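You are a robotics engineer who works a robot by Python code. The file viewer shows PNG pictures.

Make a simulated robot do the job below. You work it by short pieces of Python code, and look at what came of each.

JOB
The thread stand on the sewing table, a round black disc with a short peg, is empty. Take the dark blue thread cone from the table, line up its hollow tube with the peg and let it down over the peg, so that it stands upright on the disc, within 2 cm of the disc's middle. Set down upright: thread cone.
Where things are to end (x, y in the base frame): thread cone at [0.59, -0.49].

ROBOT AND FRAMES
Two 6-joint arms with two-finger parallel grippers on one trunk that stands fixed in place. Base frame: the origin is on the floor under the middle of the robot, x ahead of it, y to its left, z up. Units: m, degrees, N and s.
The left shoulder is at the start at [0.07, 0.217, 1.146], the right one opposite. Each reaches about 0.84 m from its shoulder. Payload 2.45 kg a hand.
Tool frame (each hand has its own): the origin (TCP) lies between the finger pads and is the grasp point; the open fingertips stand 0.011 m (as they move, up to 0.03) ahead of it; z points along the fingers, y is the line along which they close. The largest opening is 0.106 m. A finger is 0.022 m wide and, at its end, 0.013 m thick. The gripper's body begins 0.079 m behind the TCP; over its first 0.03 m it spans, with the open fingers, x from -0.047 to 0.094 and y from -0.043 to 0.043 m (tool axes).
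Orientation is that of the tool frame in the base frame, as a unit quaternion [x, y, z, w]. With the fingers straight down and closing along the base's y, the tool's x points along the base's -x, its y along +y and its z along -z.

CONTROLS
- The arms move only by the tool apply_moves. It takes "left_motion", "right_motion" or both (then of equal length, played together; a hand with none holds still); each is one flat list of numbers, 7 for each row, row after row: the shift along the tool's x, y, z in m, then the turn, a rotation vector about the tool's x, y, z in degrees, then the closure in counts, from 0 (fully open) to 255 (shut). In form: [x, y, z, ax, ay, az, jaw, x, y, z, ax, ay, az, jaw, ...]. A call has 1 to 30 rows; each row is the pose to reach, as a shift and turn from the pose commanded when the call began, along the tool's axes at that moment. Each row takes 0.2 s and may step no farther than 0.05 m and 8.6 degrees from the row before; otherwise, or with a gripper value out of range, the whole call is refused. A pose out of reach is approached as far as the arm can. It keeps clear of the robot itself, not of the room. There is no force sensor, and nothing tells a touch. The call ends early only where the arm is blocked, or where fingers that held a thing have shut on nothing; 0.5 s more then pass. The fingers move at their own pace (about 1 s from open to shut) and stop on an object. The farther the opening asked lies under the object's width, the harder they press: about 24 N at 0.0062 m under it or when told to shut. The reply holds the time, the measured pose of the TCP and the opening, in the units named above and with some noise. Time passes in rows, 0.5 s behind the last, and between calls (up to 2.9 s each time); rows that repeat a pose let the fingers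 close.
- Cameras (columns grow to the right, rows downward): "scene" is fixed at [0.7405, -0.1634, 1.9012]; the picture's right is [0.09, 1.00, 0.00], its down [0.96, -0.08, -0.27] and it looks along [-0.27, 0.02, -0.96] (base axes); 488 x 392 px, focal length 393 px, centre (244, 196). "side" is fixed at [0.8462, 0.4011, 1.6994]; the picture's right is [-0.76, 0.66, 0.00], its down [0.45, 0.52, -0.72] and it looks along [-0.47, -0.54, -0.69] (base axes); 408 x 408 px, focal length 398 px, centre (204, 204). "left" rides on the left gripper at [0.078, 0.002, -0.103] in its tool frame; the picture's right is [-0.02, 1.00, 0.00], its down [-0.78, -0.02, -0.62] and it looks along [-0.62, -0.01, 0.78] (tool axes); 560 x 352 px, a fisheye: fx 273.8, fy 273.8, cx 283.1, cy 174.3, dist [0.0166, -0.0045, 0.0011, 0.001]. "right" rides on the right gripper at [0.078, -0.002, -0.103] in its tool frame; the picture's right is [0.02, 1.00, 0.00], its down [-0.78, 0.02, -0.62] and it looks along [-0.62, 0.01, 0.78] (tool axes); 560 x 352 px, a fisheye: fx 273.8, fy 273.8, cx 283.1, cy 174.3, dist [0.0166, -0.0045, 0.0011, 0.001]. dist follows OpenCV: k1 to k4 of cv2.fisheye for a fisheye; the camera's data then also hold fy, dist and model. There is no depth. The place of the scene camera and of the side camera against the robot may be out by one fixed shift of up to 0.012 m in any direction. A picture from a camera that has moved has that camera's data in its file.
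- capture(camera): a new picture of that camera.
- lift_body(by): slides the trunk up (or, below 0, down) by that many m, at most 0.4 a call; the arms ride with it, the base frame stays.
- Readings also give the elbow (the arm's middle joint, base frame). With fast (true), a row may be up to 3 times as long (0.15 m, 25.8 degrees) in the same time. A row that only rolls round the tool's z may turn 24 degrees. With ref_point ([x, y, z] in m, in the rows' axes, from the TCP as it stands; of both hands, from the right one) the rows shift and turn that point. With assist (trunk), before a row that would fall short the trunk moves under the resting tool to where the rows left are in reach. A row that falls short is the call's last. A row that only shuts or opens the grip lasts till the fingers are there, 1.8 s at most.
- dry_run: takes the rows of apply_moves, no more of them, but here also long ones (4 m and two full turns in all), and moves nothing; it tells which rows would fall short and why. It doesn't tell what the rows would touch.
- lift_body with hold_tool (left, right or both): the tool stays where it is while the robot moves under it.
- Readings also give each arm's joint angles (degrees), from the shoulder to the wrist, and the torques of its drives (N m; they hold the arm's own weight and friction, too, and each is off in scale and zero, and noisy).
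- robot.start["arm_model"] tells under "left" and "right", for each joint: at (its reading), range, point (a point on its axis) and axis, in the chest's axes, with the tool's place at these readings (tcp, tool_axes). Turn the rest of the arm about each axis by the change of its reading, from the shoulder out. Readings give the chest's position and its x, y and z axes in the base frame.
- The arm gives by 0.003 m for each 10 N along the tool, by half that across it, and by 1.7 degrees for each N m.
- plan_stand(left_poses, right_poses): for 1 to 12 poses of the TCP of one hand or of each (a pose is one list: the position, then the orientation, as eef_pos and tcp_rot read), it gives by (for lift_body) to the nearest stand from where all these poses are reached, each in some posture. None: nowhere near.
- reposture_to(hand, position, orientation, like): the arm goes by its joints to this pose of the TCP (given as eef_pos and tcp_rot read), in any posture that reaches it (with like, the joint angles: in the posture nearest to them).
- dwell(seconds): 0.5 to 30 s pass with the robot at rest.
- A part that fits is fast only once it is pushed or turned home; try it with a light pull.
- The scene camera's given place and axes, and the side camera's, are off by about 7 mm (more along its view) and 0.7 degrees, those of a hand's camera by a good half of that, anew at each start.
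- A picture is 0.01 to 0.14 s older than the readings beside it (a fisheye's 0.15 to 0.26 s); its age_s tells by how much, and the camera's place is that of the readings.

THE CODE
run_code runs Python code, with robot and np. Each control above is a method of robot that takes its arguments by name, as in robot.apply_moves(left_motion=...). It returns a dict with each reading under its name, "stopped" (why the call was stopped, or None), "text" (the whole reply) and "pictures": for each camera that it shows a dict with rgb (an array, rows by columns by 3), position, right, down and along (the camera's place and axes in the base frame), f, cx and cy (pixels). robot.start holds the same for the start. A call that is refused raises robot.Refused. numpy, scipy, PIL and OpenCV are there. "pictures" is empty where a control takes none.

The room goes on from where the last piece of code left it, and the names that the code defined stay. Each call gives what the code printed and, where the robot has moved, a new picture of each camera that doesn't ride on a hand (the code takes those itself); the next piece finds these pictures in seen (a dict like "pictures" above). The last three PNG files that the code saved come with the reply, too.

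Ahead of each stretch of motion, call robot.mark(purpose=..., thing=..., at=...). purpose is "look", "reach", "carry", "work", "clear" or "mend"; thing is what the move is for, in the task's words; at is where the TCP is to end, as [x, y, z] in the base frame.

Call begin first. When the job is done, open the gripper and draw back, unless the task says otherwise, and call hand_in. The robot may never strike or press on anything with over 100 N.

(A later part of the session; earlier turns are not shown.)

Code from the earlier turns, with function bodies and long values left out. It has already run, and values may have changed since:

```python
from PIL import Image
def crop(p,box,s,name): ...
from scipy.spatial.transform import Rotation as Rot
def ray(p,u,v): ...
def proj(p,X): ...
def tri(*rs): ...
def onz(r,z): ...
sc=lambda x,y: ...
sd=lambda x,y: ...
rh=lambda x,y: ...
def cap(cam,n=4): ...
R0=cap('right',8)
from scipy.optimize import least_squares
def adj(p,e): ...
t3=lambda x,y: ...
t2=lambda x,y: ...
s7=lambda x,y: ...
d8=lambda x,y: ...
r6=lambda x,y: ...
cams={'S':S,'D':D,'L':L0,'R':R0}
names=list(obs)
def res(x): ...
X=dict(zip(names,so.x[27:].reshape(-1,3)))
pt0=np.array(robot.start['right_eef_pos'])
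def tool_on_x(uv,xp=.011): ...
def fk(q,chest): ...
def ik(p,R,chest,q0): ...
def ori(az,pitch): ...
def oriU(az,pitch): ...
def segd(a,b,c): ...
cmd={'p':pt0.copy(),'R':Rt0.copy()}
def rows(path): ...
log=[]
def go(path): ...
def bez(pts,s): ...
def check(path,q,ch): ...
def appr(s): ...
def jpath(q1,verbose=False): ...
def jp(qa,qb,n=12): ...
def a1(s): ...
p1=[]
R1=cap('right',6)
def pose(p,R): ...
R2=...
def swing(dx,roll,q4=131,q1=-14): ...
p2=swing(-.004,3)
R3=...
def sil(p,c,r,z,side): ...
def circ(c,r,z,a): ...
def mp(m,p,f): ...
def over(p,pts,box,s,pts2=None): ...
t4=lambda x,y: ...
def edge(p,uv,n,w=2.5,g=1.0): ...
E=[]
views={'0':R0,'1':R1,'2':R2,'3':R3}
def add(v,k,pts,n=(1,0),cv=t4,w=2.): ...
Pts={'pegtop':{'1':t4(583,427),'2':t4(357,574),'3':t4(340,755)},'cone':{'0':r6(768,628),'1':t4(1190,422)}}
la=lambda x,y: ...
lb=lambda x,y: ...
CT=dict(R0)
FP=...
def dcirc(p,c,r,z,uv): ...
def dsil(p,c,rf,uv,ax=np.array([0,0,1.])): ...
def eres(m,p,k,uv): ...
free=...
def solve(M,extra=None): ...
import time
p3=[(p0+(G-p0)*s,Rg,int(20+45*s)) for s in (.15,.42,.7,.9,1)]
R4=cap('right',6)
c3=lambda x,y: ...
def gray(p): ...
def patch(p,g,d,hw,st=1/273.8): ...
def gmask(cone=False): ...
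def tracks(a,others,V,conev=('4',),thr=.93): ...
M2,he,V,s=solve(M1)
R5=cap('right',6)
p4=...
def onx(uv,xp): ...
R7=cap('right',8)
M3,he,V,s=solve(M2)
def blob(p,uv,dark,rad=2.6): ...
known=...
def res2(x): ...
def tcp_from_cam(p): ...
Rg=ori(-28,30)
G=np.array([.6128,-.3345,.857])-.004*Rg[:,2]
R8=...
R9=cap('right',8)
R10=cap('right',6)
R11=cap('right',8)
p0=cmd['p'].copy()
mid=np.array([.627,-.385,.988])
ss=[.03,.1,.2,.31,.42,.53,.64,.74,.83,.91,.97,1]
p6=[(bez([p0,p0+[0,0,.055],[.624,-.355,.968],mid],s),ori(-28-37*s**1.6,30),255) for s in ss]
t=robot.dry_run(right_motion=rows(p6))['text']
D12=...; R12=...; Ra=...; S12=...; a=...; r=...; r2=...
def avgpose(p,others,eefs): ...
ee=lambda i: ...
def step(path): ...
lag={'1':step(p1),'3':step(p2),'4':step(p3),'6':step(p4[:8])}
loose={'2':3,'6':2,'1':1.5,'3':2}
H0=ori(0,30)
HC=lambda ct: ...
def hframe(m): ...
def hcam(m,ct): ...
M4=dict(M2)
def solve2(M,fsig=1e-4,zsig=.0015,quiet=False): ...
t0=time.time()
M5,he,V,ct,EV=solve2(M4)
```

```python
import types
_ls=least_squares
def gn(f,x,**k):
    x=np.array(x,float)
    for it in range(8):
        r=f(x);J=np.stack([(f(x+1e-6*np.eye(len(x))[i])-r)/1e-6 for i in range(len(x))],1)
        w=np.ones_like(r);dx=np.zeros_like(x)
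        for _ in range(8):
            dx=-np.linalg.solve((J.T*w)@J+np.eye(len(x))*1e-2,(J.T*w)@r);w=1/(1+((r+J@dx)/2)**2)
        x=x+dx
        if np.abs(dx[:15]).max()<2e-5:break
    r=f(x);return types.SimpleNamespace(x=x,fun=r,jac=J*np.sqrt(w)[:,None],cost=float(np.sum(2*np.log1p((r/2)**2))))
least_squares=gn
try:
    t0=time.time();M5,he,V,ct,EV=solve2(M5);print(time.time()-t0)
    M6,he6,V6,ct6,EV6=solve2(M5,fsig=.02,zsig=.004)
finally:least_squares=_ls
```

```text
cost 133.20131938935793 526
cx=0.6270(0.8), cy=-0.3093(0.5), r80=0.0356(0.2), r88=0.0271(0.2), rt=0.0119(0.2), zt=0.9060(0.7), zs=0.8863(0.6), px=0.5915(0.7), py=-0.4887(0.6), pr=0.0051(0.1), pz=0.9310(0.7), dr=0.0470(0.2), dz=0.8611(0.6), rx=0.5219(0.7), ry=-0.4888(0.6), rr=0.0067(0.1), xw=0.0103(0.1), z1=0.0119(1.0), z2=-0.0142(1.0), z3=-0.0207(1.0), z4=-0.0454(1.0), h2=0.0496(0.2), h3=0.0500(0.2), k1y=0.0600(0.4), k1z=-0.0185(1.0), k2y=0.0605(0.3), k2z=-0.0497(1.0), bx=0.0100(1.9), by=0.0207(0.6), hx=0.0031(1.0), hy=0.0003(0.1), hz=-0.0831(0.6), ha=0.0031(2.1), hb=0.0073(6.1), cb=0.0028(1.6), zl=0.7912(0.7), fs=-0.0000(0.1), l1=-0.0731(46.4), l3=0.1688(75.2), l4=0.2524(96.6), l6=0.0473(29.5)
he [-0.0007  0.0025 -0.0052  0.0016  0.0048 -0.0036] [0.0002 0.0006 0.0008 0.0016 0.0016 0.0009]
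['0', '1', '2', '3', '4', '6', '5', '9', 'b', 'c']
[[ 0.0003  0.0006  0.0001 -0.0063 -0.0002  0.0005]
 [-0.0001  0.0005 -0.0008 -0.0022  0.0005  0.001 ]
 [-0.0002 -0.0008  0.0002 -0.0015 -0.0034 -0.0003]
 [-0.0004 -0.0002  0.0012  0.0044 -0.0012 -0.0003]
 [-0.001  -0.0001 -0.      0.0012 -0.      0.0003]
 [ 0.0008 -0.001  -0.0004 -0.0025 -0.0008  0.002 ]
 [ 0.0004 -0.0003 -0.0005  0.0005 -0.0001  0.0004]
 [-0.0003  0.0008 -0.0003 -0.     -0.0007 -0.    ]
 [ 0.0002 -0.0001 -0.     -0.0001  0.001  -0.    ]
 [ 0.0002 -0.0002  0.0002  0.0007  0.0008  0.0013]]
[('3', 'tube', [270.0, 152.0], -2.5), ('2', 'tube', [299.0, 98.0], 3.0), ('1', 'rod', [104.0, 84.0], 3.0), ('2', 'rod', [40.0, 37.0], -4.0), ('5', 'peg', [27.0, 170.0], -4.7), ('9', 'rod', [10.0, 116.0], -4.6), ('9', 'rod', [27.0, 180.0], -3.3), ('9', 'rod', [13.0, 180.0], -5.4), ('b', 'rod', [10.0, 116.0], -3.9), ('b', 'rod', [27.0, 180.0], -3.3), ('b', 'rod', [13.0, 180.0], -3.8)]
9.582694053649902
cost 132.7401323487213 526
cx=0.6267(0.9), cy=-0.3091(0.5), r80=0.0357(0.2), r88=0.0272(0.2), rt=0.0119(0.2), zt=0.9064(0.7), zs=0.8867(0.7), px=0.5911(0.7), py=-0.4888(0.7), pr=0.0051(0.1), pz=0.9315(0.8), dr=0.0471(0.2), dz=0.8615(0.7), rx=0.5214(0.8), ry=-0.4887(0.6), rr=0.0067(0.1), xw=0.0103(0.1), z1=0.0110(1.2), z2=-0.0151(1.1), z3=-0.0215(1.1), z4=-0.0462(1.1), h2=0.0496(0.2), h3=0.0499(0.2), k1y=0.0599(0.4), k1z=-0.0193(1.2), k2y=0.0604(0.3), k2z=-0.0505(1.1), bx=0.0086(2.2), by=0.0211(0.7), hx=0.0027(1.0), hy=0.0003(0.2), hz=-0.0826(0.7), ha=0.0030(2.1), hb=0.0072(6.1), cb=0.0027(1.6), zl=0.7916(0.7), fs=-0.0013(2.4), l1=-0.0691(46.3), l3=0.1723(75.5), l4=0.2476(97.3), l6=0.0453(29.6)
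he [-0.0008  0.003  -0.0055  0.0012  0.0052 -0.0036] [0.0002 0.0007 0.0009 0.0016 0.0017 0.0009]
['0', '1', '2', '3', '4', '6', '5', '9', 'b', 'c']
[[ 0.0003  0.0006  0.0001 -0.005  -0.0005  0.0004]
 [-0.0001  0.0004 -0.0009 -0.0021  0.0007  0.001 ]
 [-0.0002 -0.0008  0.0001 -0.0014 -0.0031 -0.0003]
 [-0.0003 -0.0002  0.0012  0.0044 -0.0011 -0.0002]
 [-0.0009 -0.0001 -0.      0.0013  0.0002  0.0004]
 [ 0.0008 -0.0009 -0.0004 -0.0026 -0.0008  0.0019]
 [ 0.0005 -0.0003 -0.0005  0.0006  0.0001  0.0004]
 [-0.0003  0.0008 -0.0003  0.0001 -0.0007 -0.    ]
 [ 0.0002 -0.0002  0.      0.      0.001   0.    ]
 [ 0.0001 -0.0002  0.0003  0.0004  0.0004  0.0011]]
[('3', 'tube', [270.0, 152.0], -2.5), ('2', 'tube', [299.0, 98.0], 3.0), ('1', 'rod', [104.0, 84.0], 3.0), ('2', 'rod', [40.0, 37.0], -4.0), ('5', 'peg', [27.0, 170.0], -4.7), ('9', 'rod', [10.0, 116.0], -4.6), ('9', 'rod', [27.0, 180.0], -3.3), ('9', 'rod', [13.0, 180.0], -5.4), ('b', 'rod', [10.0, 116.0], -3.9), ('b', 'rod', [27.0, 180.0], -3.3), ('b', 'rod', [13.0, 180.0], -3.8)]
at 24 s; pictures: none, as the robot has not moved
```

```python
def calSD(M):
    global known,M3
    M3=M;known={'cone':[M['cx'],M['cy'],M['zt']],'pegtop':[M['px'],M['py'],M['pz']],'disc':[M['px'],M['py'],M['dz']-.002]}
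    s2=least_squares(res2,np.r_[np.zeros(12),np.array([X[n] for n in names]).ravel()],x_scale=.01)
    return {c:adj(cams[c],s2.x[6*i:6*i+6]) for i,c in enumerate('SD')}
C2=calSD(M5)
def held(m,p,R,hgt):
    o,Rh=hframe(m);return p+R@H0.T@(o+Rh@[0,0,hgt])
pc,Rc=tcp_from_cam(adj(views['c'],EV['c']));top=held(M5,pc,Rc,.13)
a=blob(S12,proj(C2['S'],top)[0],1,4.4);b=blob(D12,proj(C2['D'],top)[0],1,3.3)
print('hand',top,'fixed',tri(ray(C2['S'],*a),ray(C2['D'],*b)),onz(ray(C2['S'],*a),top[2]))
offs=pc-cmd['p'];print(offs)
Rf=ori(-85,30);peg=np.array([M5['px'],M5['py'],M5['pz']])
hov=peg+[0,0,.008]-held(M5,np.zeros(3),Rf,0)-offs
p0=cmd['p'].copy()
ss=[.03,.1,.2,.32,.45,.58,.7,.81,.9,.97,1]
p7=[(bez([p0,p0+[-.005,-.02,.045],hov+[.003,.025,.012],hov],s),ori(-65-20*(1-(1-s)**1.5),30),255) for s in ss]
for p,R,j in p7:
    b_=held(M5,p+offs,R,0)-peg;print(p.round(4),np.linalg.norm(b_[:2]).round(3),b_[2].round(3))
t=robot.dry_run(right_motion=rows(p7+[(hov-[0,0,.08],Rf,255)]))['text'];print(t)
if t.startswith('every'):
    robot.mark(purpose='carry',thing='dark blue thread cone',at=[.591,-.486,.944])
    r=go(p7)
    Rb=cap('right',1)
    r3=robot.dwell(seconds=.5);print(r3['right_finger_gap'],np.array(r3['right_eef_pos'])-cmd['p'],r3['right_joint torques'])
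    R13=cap('right',10);S13=cap('scene',8);D13=cap('side',8)
    for q in(Rb,R13):
        a,b=tcp_from_cam(q);print(a-cmd['p'],Rot.from_matrix(b@cmd['R'].T).as_rotvec(degrees=True))
    print(edge(R13,np.array([283,255.]),(0,1),8),edge(R13,np.array([290,228.]),(0,1),8))
    crop(R13,(0,0,560,352),3,'c.png');crop(S13,(60,190,180,290),9,'a.png');crop(D13,(20,130,140,250),8,'b.png')
```

```text
hand [ 0.63043548 -0.38819789  1.03388388] fixed (array([ 0.631 , -0.3862,  1.0346]), [0.0002, 0.0002]) [ 0.6311 -0.3865  1.0339]
[ 0.00194016  0.00053132 -0.00098294]
[ 0.6265 -0.3869  0.9919] 0.107 -0.023
[ 0.6248 -0.392   1.0002] 0.101 -0.015
[ 0.6214 -0.4008  1.0101] 0.092 -0.005
[ 0.6162 -0.4131  1.019 ] 0.078 0.004
[ 0.6098 -0.4278  1.0253] 0.062 0.01
[ 0.6032 -0.4432  1.0286] 0.045 0.014
[ 0.5975 -0.4571  1.0293] 0.03 0.014
[ 0.5932 -0.469   1.0282] 0.018 0.013
[ 0.5906 -0.4778  1.0262] 0.009 0.011
[ 0.5893 -0.4839  1.0241] 0.002 0.009
[ 0.5889 -0.4862  1.0231] 0.0 0.008
every row is in reach
stopped None t 27.4 pos [0.5907, -0.4875, 1.0211] err [ 0.0018 -0.0013 -0.002 ] rot err [ 0.12 -0.04  0.27] gap 0.0616
[44.7, 13.1, 0.0, 82.3, -49.7, -102.2, 54.1] [18.1, 4.6, -0.46, 7.29, -1.27, 0.91, -0.08] [0.2958, -0.2869, 0.9619] [0.0042, -0.0002, 1.1458] []
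0.0616 [ 0.00168111 -0.00130505 -0.00199995] [18.72, 4.09, -0.37, 7.1, -1.26, 1.01, -0.03]
[ 0.00092369 -0.00147042 -0.00018023] [ 0.0020742  -0.10566452  0.21642711]
[ 0.00086744 -0.00157239 -0.0001487 ] [-0.01360894 -0.09090359  0.18937772]
[283.  258.3] [290.  231.8]
at 28 s; pictures: scene, side, c.png, a.png, b.png
```

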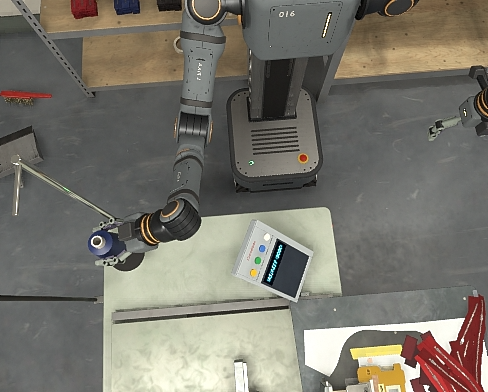

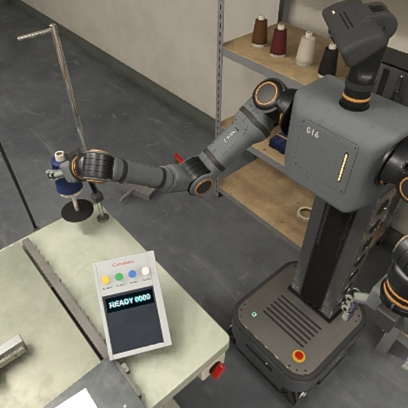

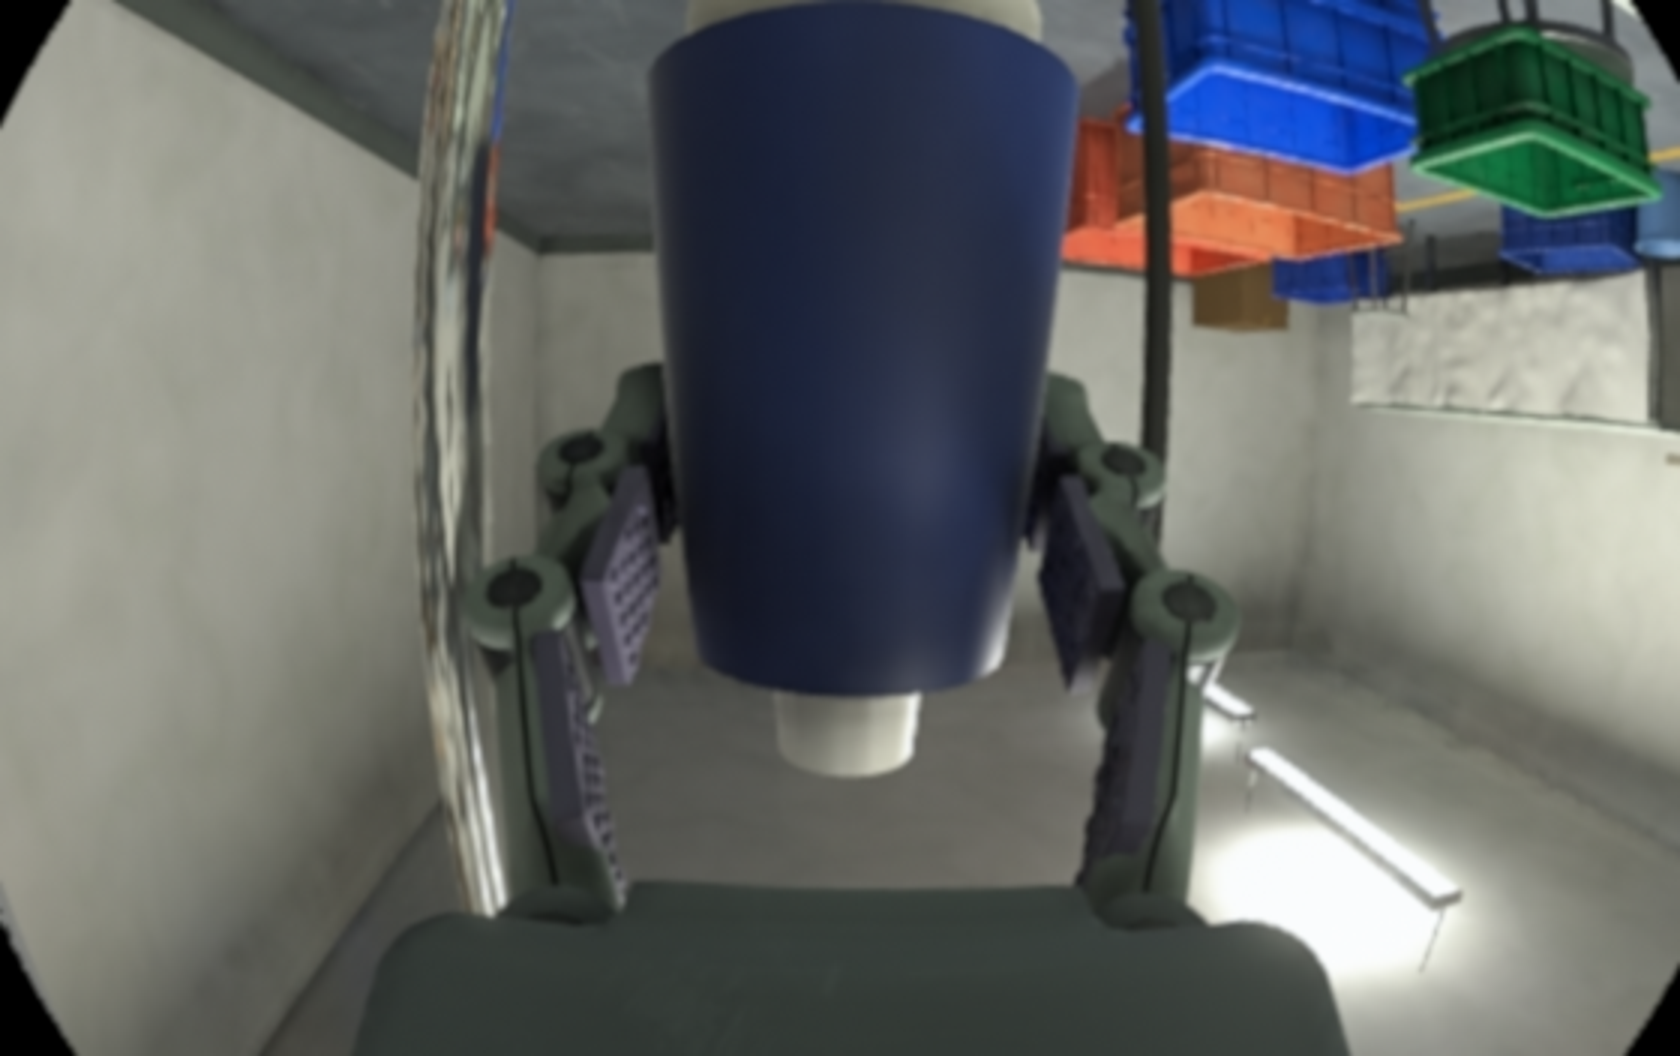

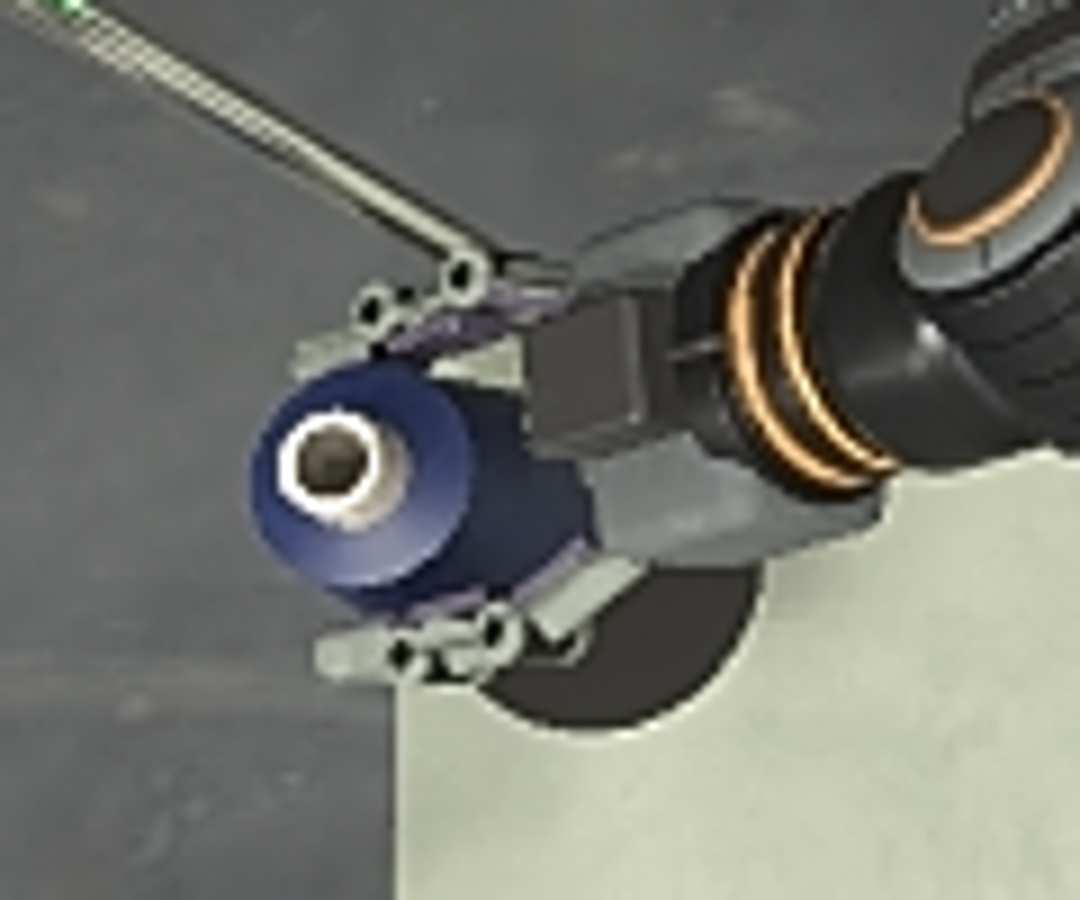

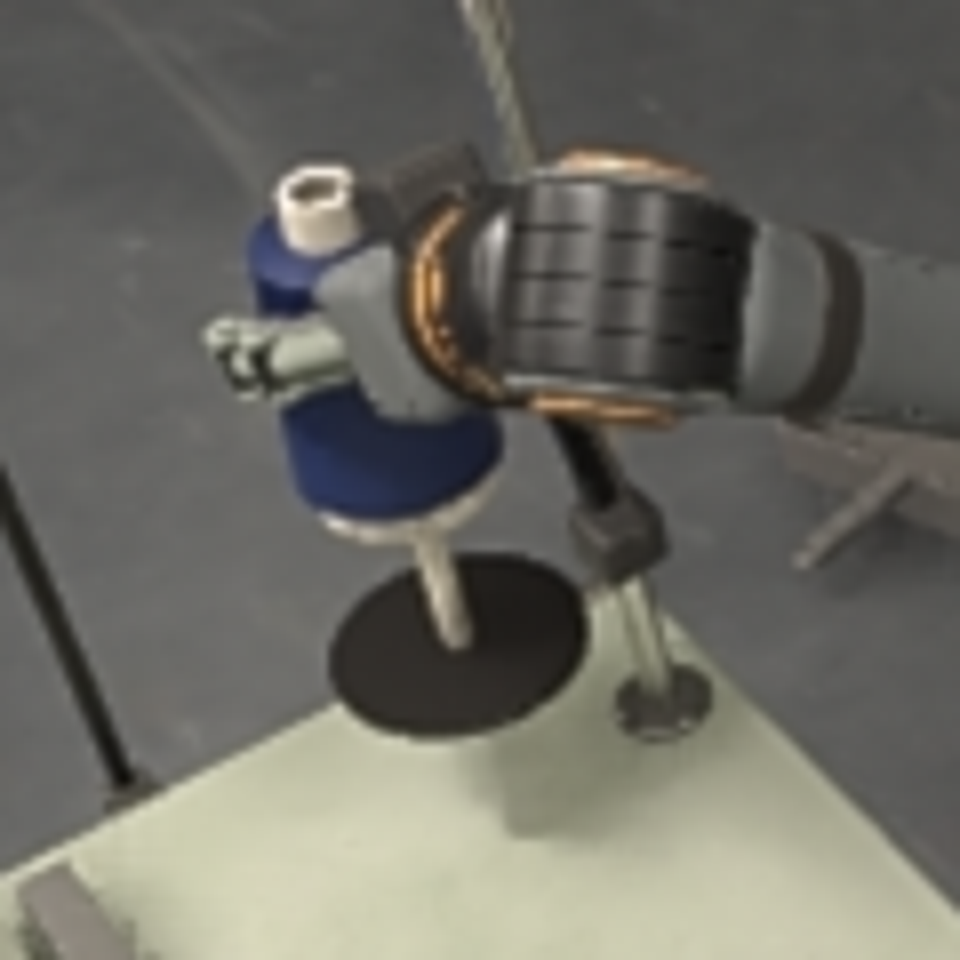

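```python
views['d']=avgpose(R13,[],[r3['right_eef_pos']])
add('d','rod',[(438,30),(428,90),(417,220),(413,350),(416,520),(424,660),(511,30),(503,90),(490,290),(487,400),(487,500)],cv=c3,w=1.5)
free['card']['d']=c3(1288,328);free['clothL']['d']=c3(1352,403);free['clothR']['d']=c3(1648,423);free['crate']['d']=c3(1412,168);free['light']['d']=c3(1252,714)
free['corner']={'c':c3(255,261),'d':c3(539,253)}
least_squares=gn
try:M7,he,V,ct,EV=solve2(M5)
finally:least_squares=_ls
C2=calSD(M7);peg=np.array([M7['px'],M7['py'],M7['pz']])
pc,Rc=tcp_from_cam(adj(views['d'],EV['d']));top=held(M7,pc,Rc,.13);bot=held(M7,pc,Rc,0)
a=blob(S13,proj(C2['S'],top)[0],1,4.6);b=blob(D13,proj(C2['D'],top)[0],1,3.0)
print('hand top',top-peg,'bottom',bot-peg,'fixed',tri(ray(C2['S'],*a),ray(C2['D'],*b))[0]-peg,onz(ray(C2['S'],*a),top[2])-peg,onz(ray(C2['D'],*b),top[2])-peg,pc-cmd['p'])
ring=lambda r,z:[circ(peg,r,z,a) for a in np.linspace(0,6.28,24)]
pts=ring(.012,top[2])+ring(.0264,top[2]-.0197)+ring(.0365,top[2]-.1148)+ring(.047,M7['dz'])
over(D13,proj(C2['D'],pts),(35,140,115,230),12).save('b.png');over(S13,proj(C2['S'],pts),(80,215,155,280),14).save('a.png')
```

```text
miss d rod (503, 90)
miss d rod (490, 290)
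miss d rod (487, 400)
cost 144.52366117477564 554
cx=0.6270(0.8), cy=-0.3094(0.5), r80=0.0357(0.2), r88=0.0271(0.2), rt=0.0119(0.2), zt=0.9061(0.6), zs=0.8864(0.6), px=0.5914(0.6), py=-0.4890(0.6), pr=0.0051(0.1), pz=0.9313(0.7), dr=0.0471(0.2), dz=0.8613(0.6), rx=0.5217(0.6), ry=-0.4890(0.5), rr=0.0066(0.1), xw=0.0103(0.1), z1=0.0116(0.9), z2=-0.0145(0.9), z3=-0.0210(0.9), z4=-0.0457(0.9), h2=0.0497(0.2), h3=0.0500(0.2), k1y=0.0600(0.4), k1z=-0.0187(1.0), k2y=0.0605(0.3), k2z=-0.0500(0.9), bx=0.0094(1.9), by=0.0209(0.6), hx=0.0029(0.9), hy=0.0003(0.1), hz=-0.0830(0.6), ha=0.0029(2.0), hb=0.0073(6.1), cb=0.0029(1.6), zl=0.7913(0.7), fs=-0.0000(0.1), l1=-0.0743(45.8), l3=0.1660(74.8), l4=0.2351(95.9), l6=0.0464(29.3)
he [-0.0008  0.0026 -0.0056  0.0012  0.0049 -0.0038] [0.0002 0.0006 0.0007 0.0015 0.0016 0.0008]
['0', '1', '2', '3', '4', '6', '5', '9', 'b', 'c', 'd']
[[ 0.0002  0.0006  0.     -0.0058 -0.0004  0.0004]
 [-0.0001  0.0005 -0.001  -0.0022  0.0002  0.0009]
 [-0.0002 -0.0009  0.0002 -0.0019 -0.0037 -0.0005]
 [-0.0005 -0.0003  0.0013  0.0041 -0.0012 -0.0005]
 [-0.001  -0.0001  0.      0.001  -0.0001  0.0002]
 [ 0.0007 -0.0009 -0.0003 -0.0026 -0.0008  0.0022]
 [ 0.0004 -0.0003 -0.0004  0.0004 -0.0003  0.0002]
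 [-0.0003  0.0008 -0.0003 -0.0001 -0.0008 -0.0001]
 [ 0.0002 -0.0002  0.     -0.0002  0.0009 -0.0001]
 [ 0.0002 -0.0002  0.0004  0.0004  0.0007  0.001 ]
 [-0.0002  0.     -0.0005  0.0009  0.0005  0.0005]]
[('3', 'tube', [270.0, 152.0], -2.7), ('2', 'tube', [299.0, 98.0], 3.0), ('1', 'rod', [104.0, 84.0], 3.2), ('2', 'rod', [40.0, 37.0], -3.9), ('5', 'peg', [27.0, 170.0], -4.7), ('c', 'rod', [109.0, 133.0], 2.7), ('9', 'rod', [10.0, 116.0], -4.3), ('9', 'rod', [27.0, 180.0], -3.1), ('9', 'rod', [13.0, 180.0], -5.1), ('b', 'rod', [10.0, 116.0], -3.5), ('b', 'rod', [27.0, 180.0], -3.2), ('b', 'rod', [13.0, 180.0], -3.4), ('d', 'rod', [161.0, 166.0], -5.9)]
hand top [-0.00111993 -0.00206892  0.13762889] bottom [-0.00057729 -0.00099751  0.00763444] fixed [ 0.00054394 -0.00030775  0.13824915] [ 0.00044394 -0.00050775  0.13764915] [ 0.00034394 -0.00110775  0.13764915] [ 0.00113139 -0.00098274 -0.0012517 ]
at 28 s; pictures: b.png, a.png
```

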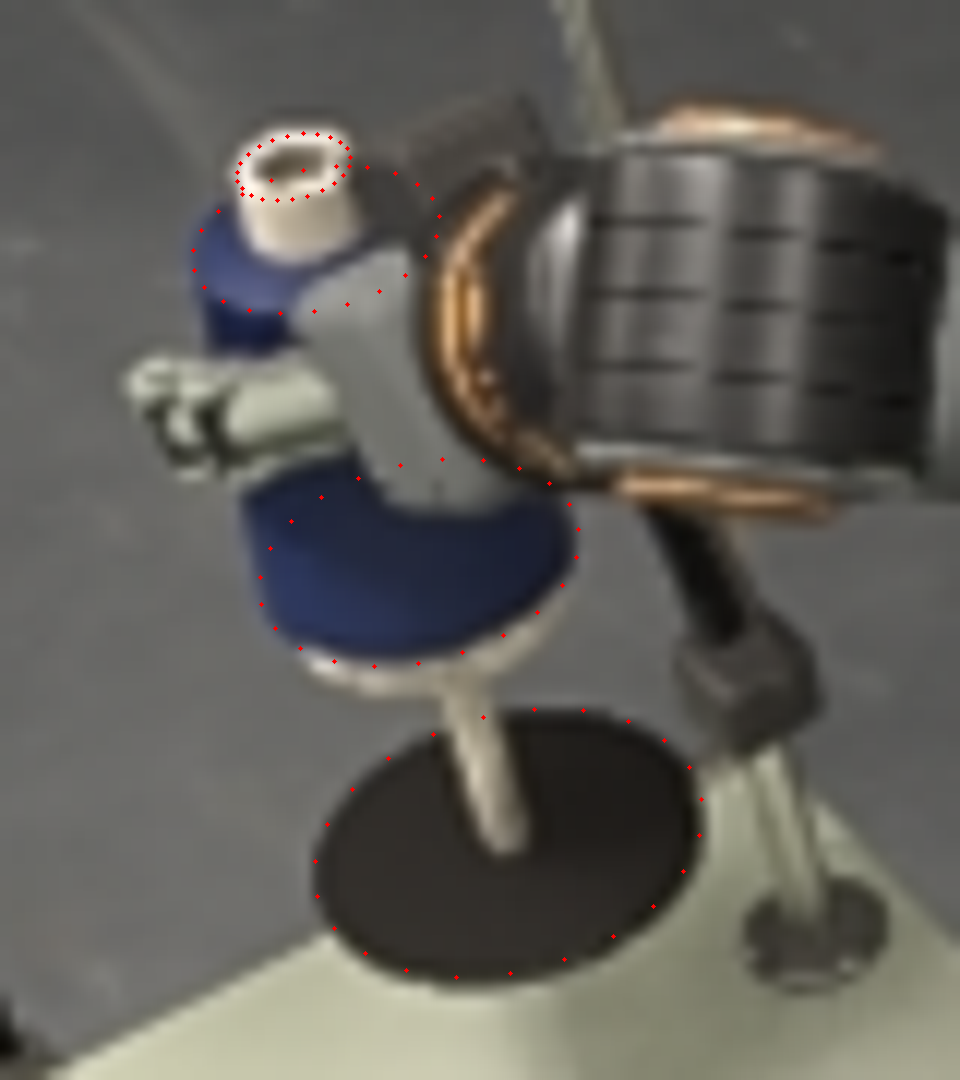

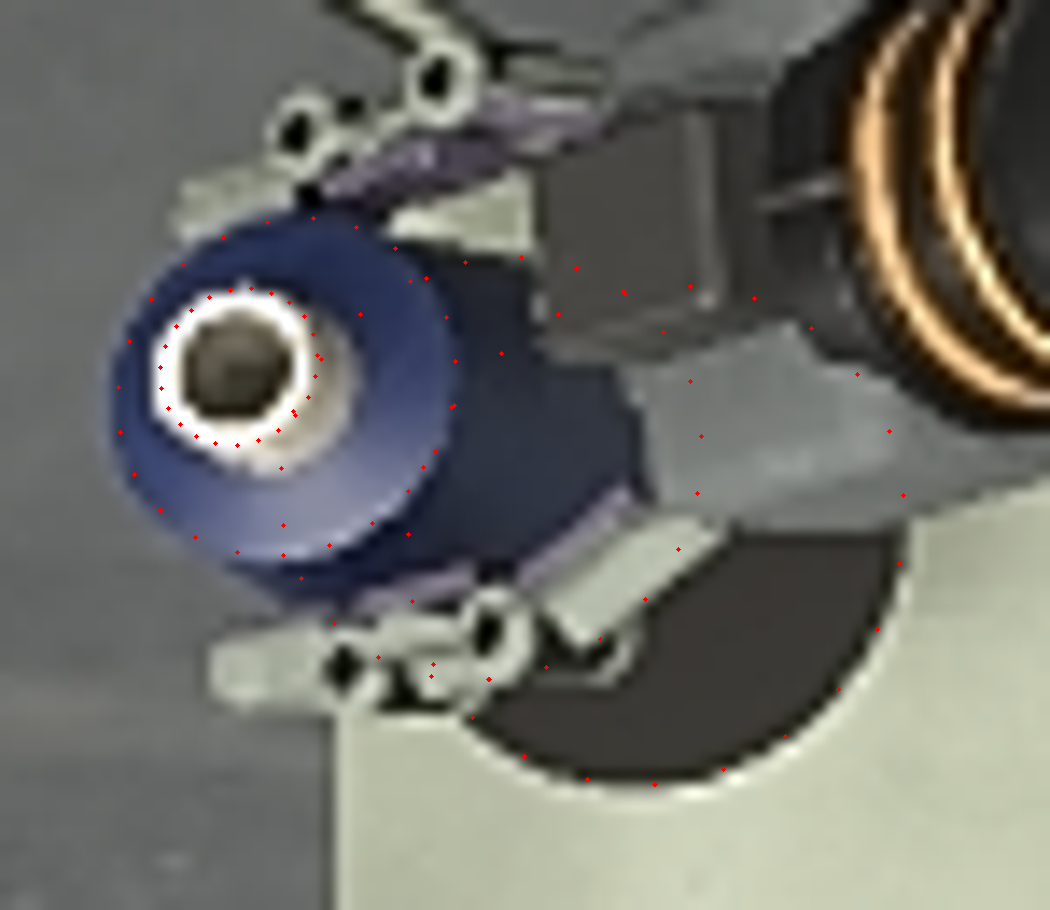

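```python
print('box foot',tri(ray(V['4'],*c3(1474,58)),ray(V['3'],*t2(862,25)),ray(V['1'],*t2(742,85)),ray(V['5'],*t2(984,40))))
for v,uv in(('9',c3(75,103)),('b',c3(85,41))):
    e_=edge(views[v],uv,(0,1),2);print(v,[(z,round(float(dcirc(V[v],(M7['rx'],M7['ry']),.019,z,e_)),1)) for z in(.772,.774,.776,.778)],dsil(V[v],np.array([M7['rx'],M7['ry'],0]),lambda z:.019,c3(144,140) if v=='9' else c3(156,80)))
h1=cmd['p']+[.0002,.0006,0]
robot.mark(purpose='carry',thing='dark blue thread cone',at=[.591,-.486,.944])
r=go([(h1-[0,0,z],Rf,255) for z in(.003,.007,.011,.015,.018)])
R14=cap('right',6);D14=cap('side',6)
for q in(R13,R14):print([edge(q,np.array(u,float),n,w).round(1) for u,n,w in(([283,258],(0,1),8),([290,232],(0,1),8),([219,100],(1,0),4),([351,106],(1,0),4),([253,3.5],(0,1),3))])
crop(D14,(20,130,140,250),8,'b.png')
```

```text
box foot (array([ 0.6257, -0.1919,  0.776 ]), [0.0003, 0.0002, 0.0003, 0.0003])
9 [(0.772, -8.5), (0.774, -5.6), (0.776, -2.6), (0.778, 0.3)] 0.6738825465688454
b [(0.772, -7.0), (0.774, -4.3), (0.776, -1.5), (0.778, 1.4)] 0.8464604725678562
stopped None t 29.2 pos [0.5907, -0.4858, 1.0058] err [ 0.0016 -0.0002  0.0007] rot err [0.05 0.03 0.23] gap 0.0616
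[43.1, 12.8, 0.0, 81.8, -49.5, -101.2, 56.0] [18.06, 3.73, -0.47, 7.06, -1.25, 1.03, 0.01] [0.2893, -0.2819, 0.953] [0.0042, -0.0002, 1.1458] []
[array([283. , 258.3]), array([290. , 231.8]), array([219.6, 100. ]), array([350.5, 106. ]), array([253.,   3.])]
[array([283. , 258.3]), array([290. , 231.8]), array([219.7, 100. ]), array([350.5, 106. ]), array([253.,   3.])]
at 29 s; pictures: scene, side, b.png
```

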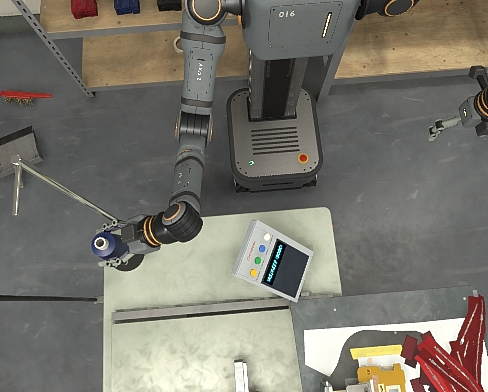

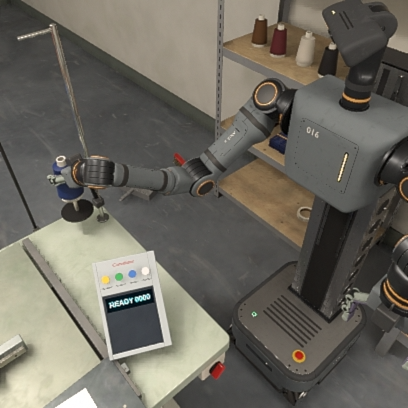

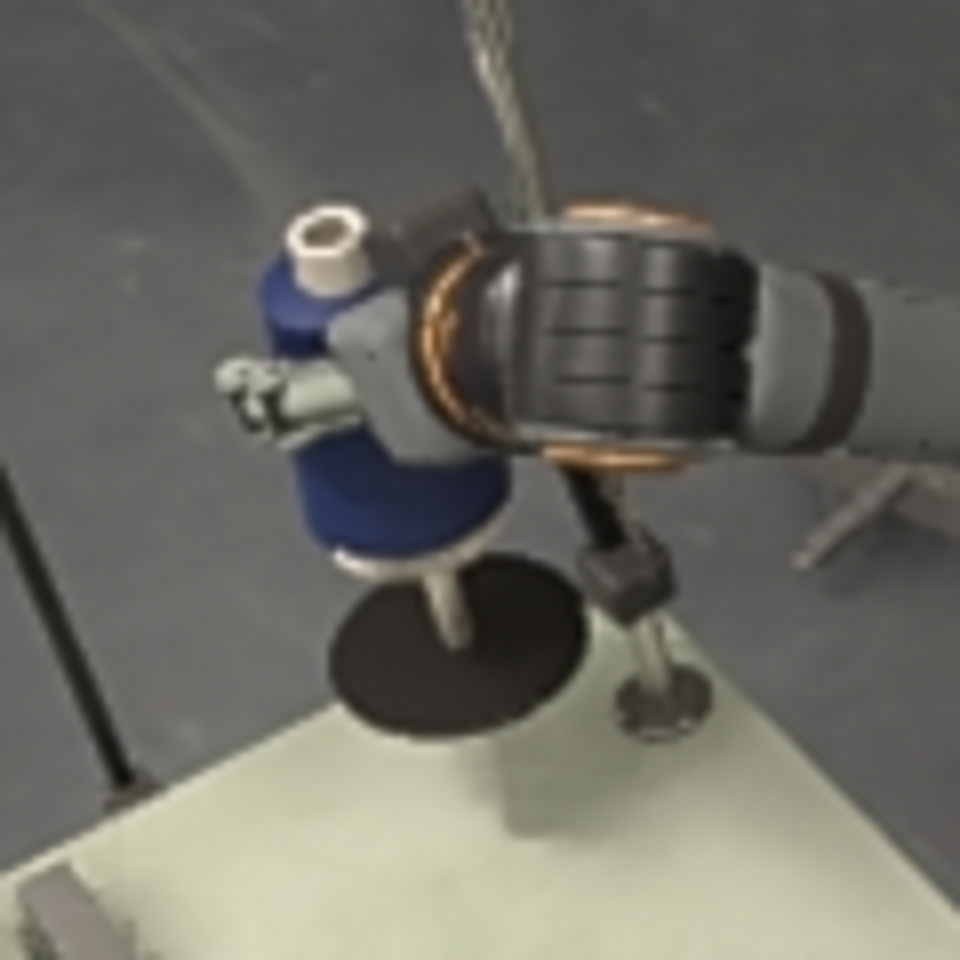

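```python
r=go([(h1-[0,0,z],Rf,255) for z in(.024,.033,.043,.053,.062,.069,.074,.077,.0785)])
R15=cap('right',6);D15=cap('side',6);S15=cap('scene',6)
for q in(R15,):print([edge(q,np.array(u,float),n,w) for u,n,w in(([283,258],(0,1),8),([290,232],(0,1),8),([219,100],(1,0),4),([351,106],(1,0),4),([253,3.5],(0,1),3))])
print(tcp_from_cam(R15)[0])
crop(D15,(20,130,140,250),8,'b.png');crop(R15,(0,0,560,352),3,'c.png')
```

```text
stopped None t 31.2 pos [0.5902, -0.486, 0.9447] err [ 0.0011 -0.0004  0.0001] rot err [0.05 0.03 0.23] gap 0.0616
[37.6, 12.4, 0.0, 79.4, -48.7, -97.0, 62.8] [17.55, 4.92, -0.55, 7.52, -1.35, 0.86, 0.0] [0.2706, -0.2796, 0.9325] [0.0041, -0.0001, 1.1458] []
[array([283. , 258.3]), array([290. , 231.8]), array([219.6, 100. ]), array([350.5, 106. ]), array([253. ,   2.8])]
[ 0.59024059 -0.4869589   0.94560276]
at 31 s; pictures: scene, side, b.png, c.png
```

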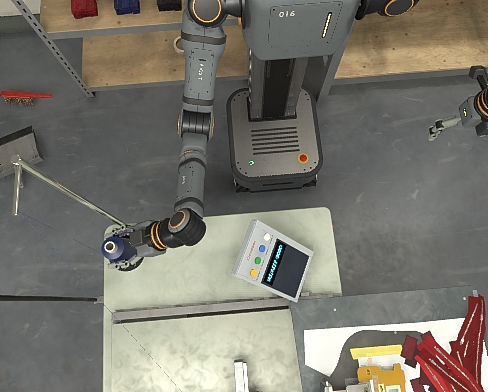

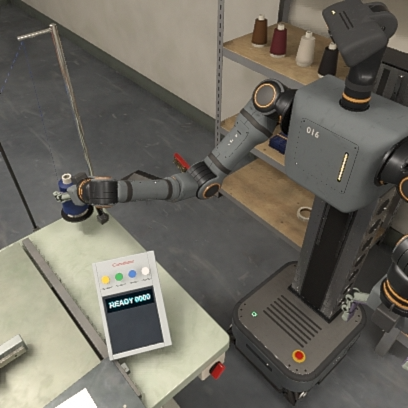

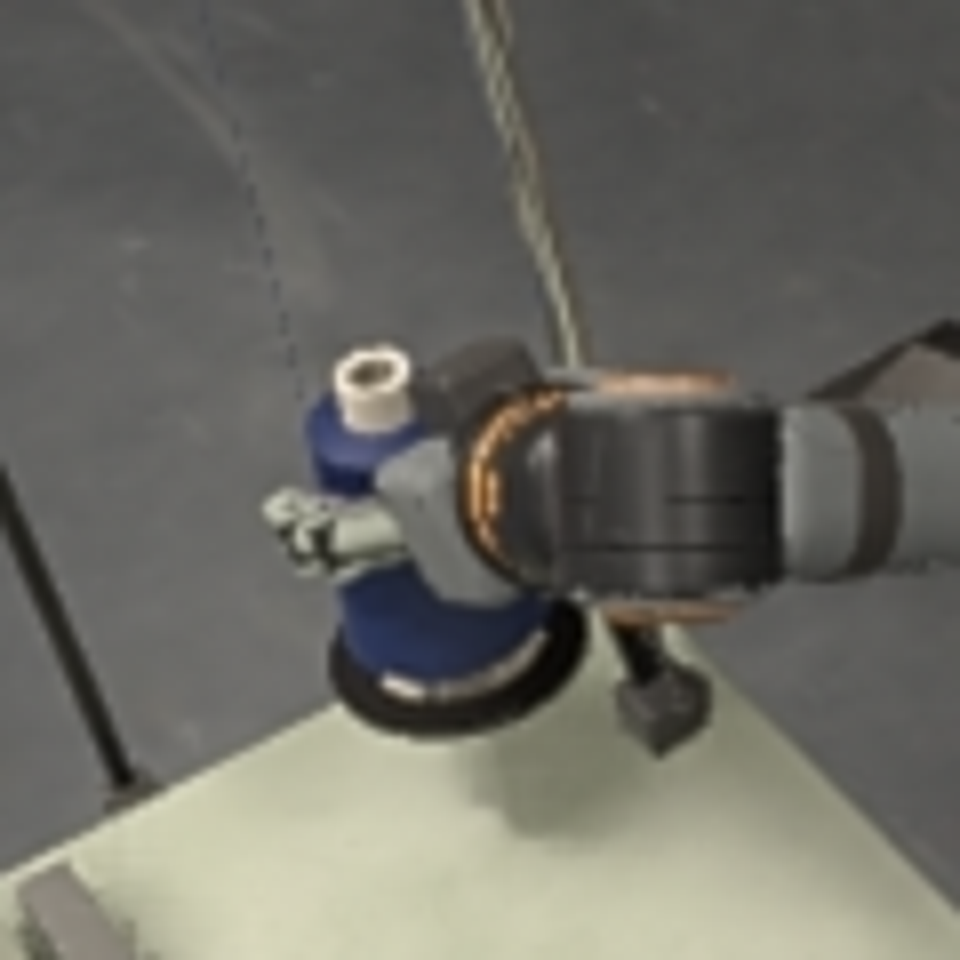

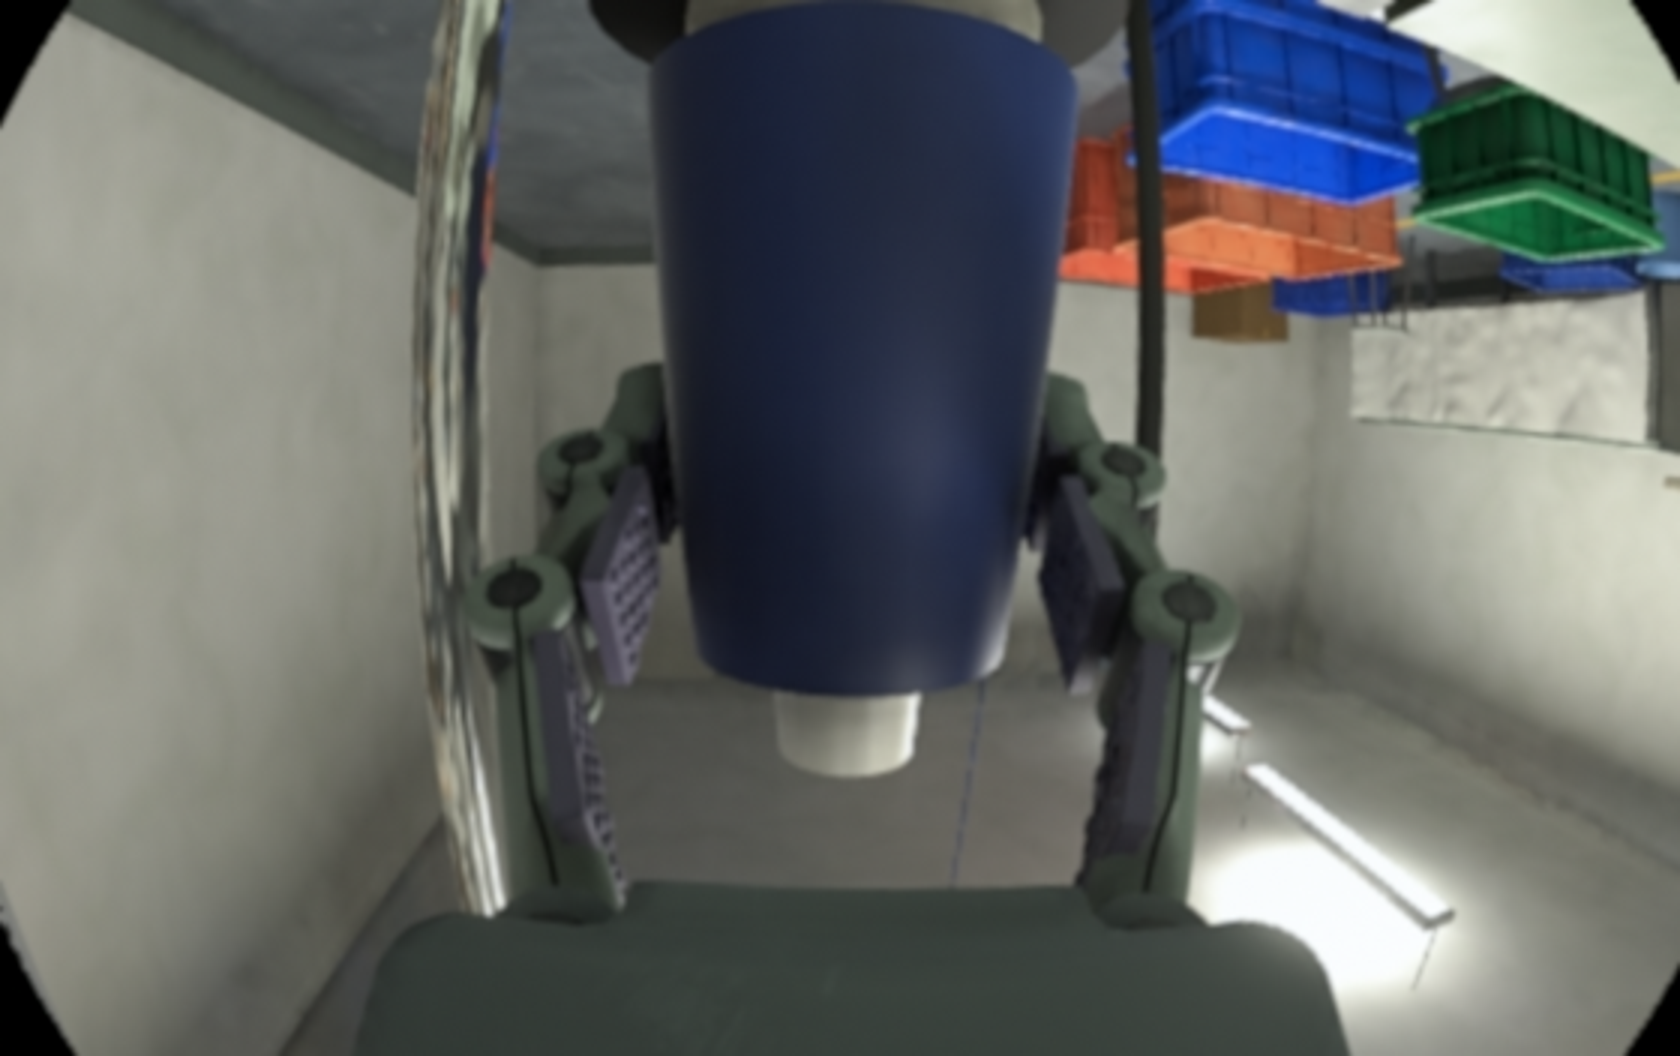

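```python
p0=cmd['p']-[0,0,.0007]
p8=[(p0,Rf,255),(p0,Rf,80)]+[(p0-d*Rf[:,2],Rf,80) for d in(.004,.016,.036,.06,.082,.096,.1)]
t=robot.dry_run(right_motion=rows(p8))['text'];print(t)
if t.startswith('every'):
    robot.mark(purpose='clear',thing='dark blue thread cone',at=[float(v) for v in p8[-1][0]])
    r=go(p8[:2])
    if r['right_finger_gap']>.068:
        r=go(p8[2:])
    R16=cap('right',6);D16=cap('side',8);S16=cap('scene',8)
    top=np.r_[peg[:2],M7['dz']+.13]
    a=blob(S16,proj(C2['S'],top)[0],1,4.2);print('top vs expected',onz(ray(C2['S'],*a),top[2])-top)
    q=adj(R16,he);Mx=dict(M7);pts=ring(.012,top[2])+ring(.0264,top[2]-.0197)+ring(.0365,top[2]-.1148)+ring(.047,M7['dz'])
    over(R16,proj(q,pts),(0,0,560,352),2).save('c.png');crop(D16,(20,130,140,250),8,'b.png');crop(S16,(60,190,200,300),8,'a.png')
```

```text
every row is in reach
stopped None t 32.0 pos [0.5906, -0.4866, 0.9449] err [ 0.0015 -0.001   0.001 ] rot err [0.   0.06 0.3 ] gap 0.0724
[37.5, 12.3, 0.0, 79.4, -48.8, -97.0, 62.8] [16.64, 3.91, -0.4, 7.34, -1.13, 0.56, -0.06] [0.2706, -0.2796, 0.9325] [0.0039, 0.0, 1.1458] []
stopped None t 34.3 pos [0.5815, -0.3991, 0.9942] err [-0.0001  0.0002  0.0003] rot err [0.12 0.02 0.05] gap 0.0724
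[40.1, -0.6, 0.0, 86.1, -63.1, -103.6, 55.9] [16.7, 1.77, -0.49, 6.23, -0.94, 0.85, 0.0] [0.2848, -0.2116, 0.9391] [0.0031, 0.0008, 1.1463] []
top vs expected [0.00124394 0.00009225 0.00002261]
at 34 s; pictures: scene, side, c.png, b.png, a.png
```

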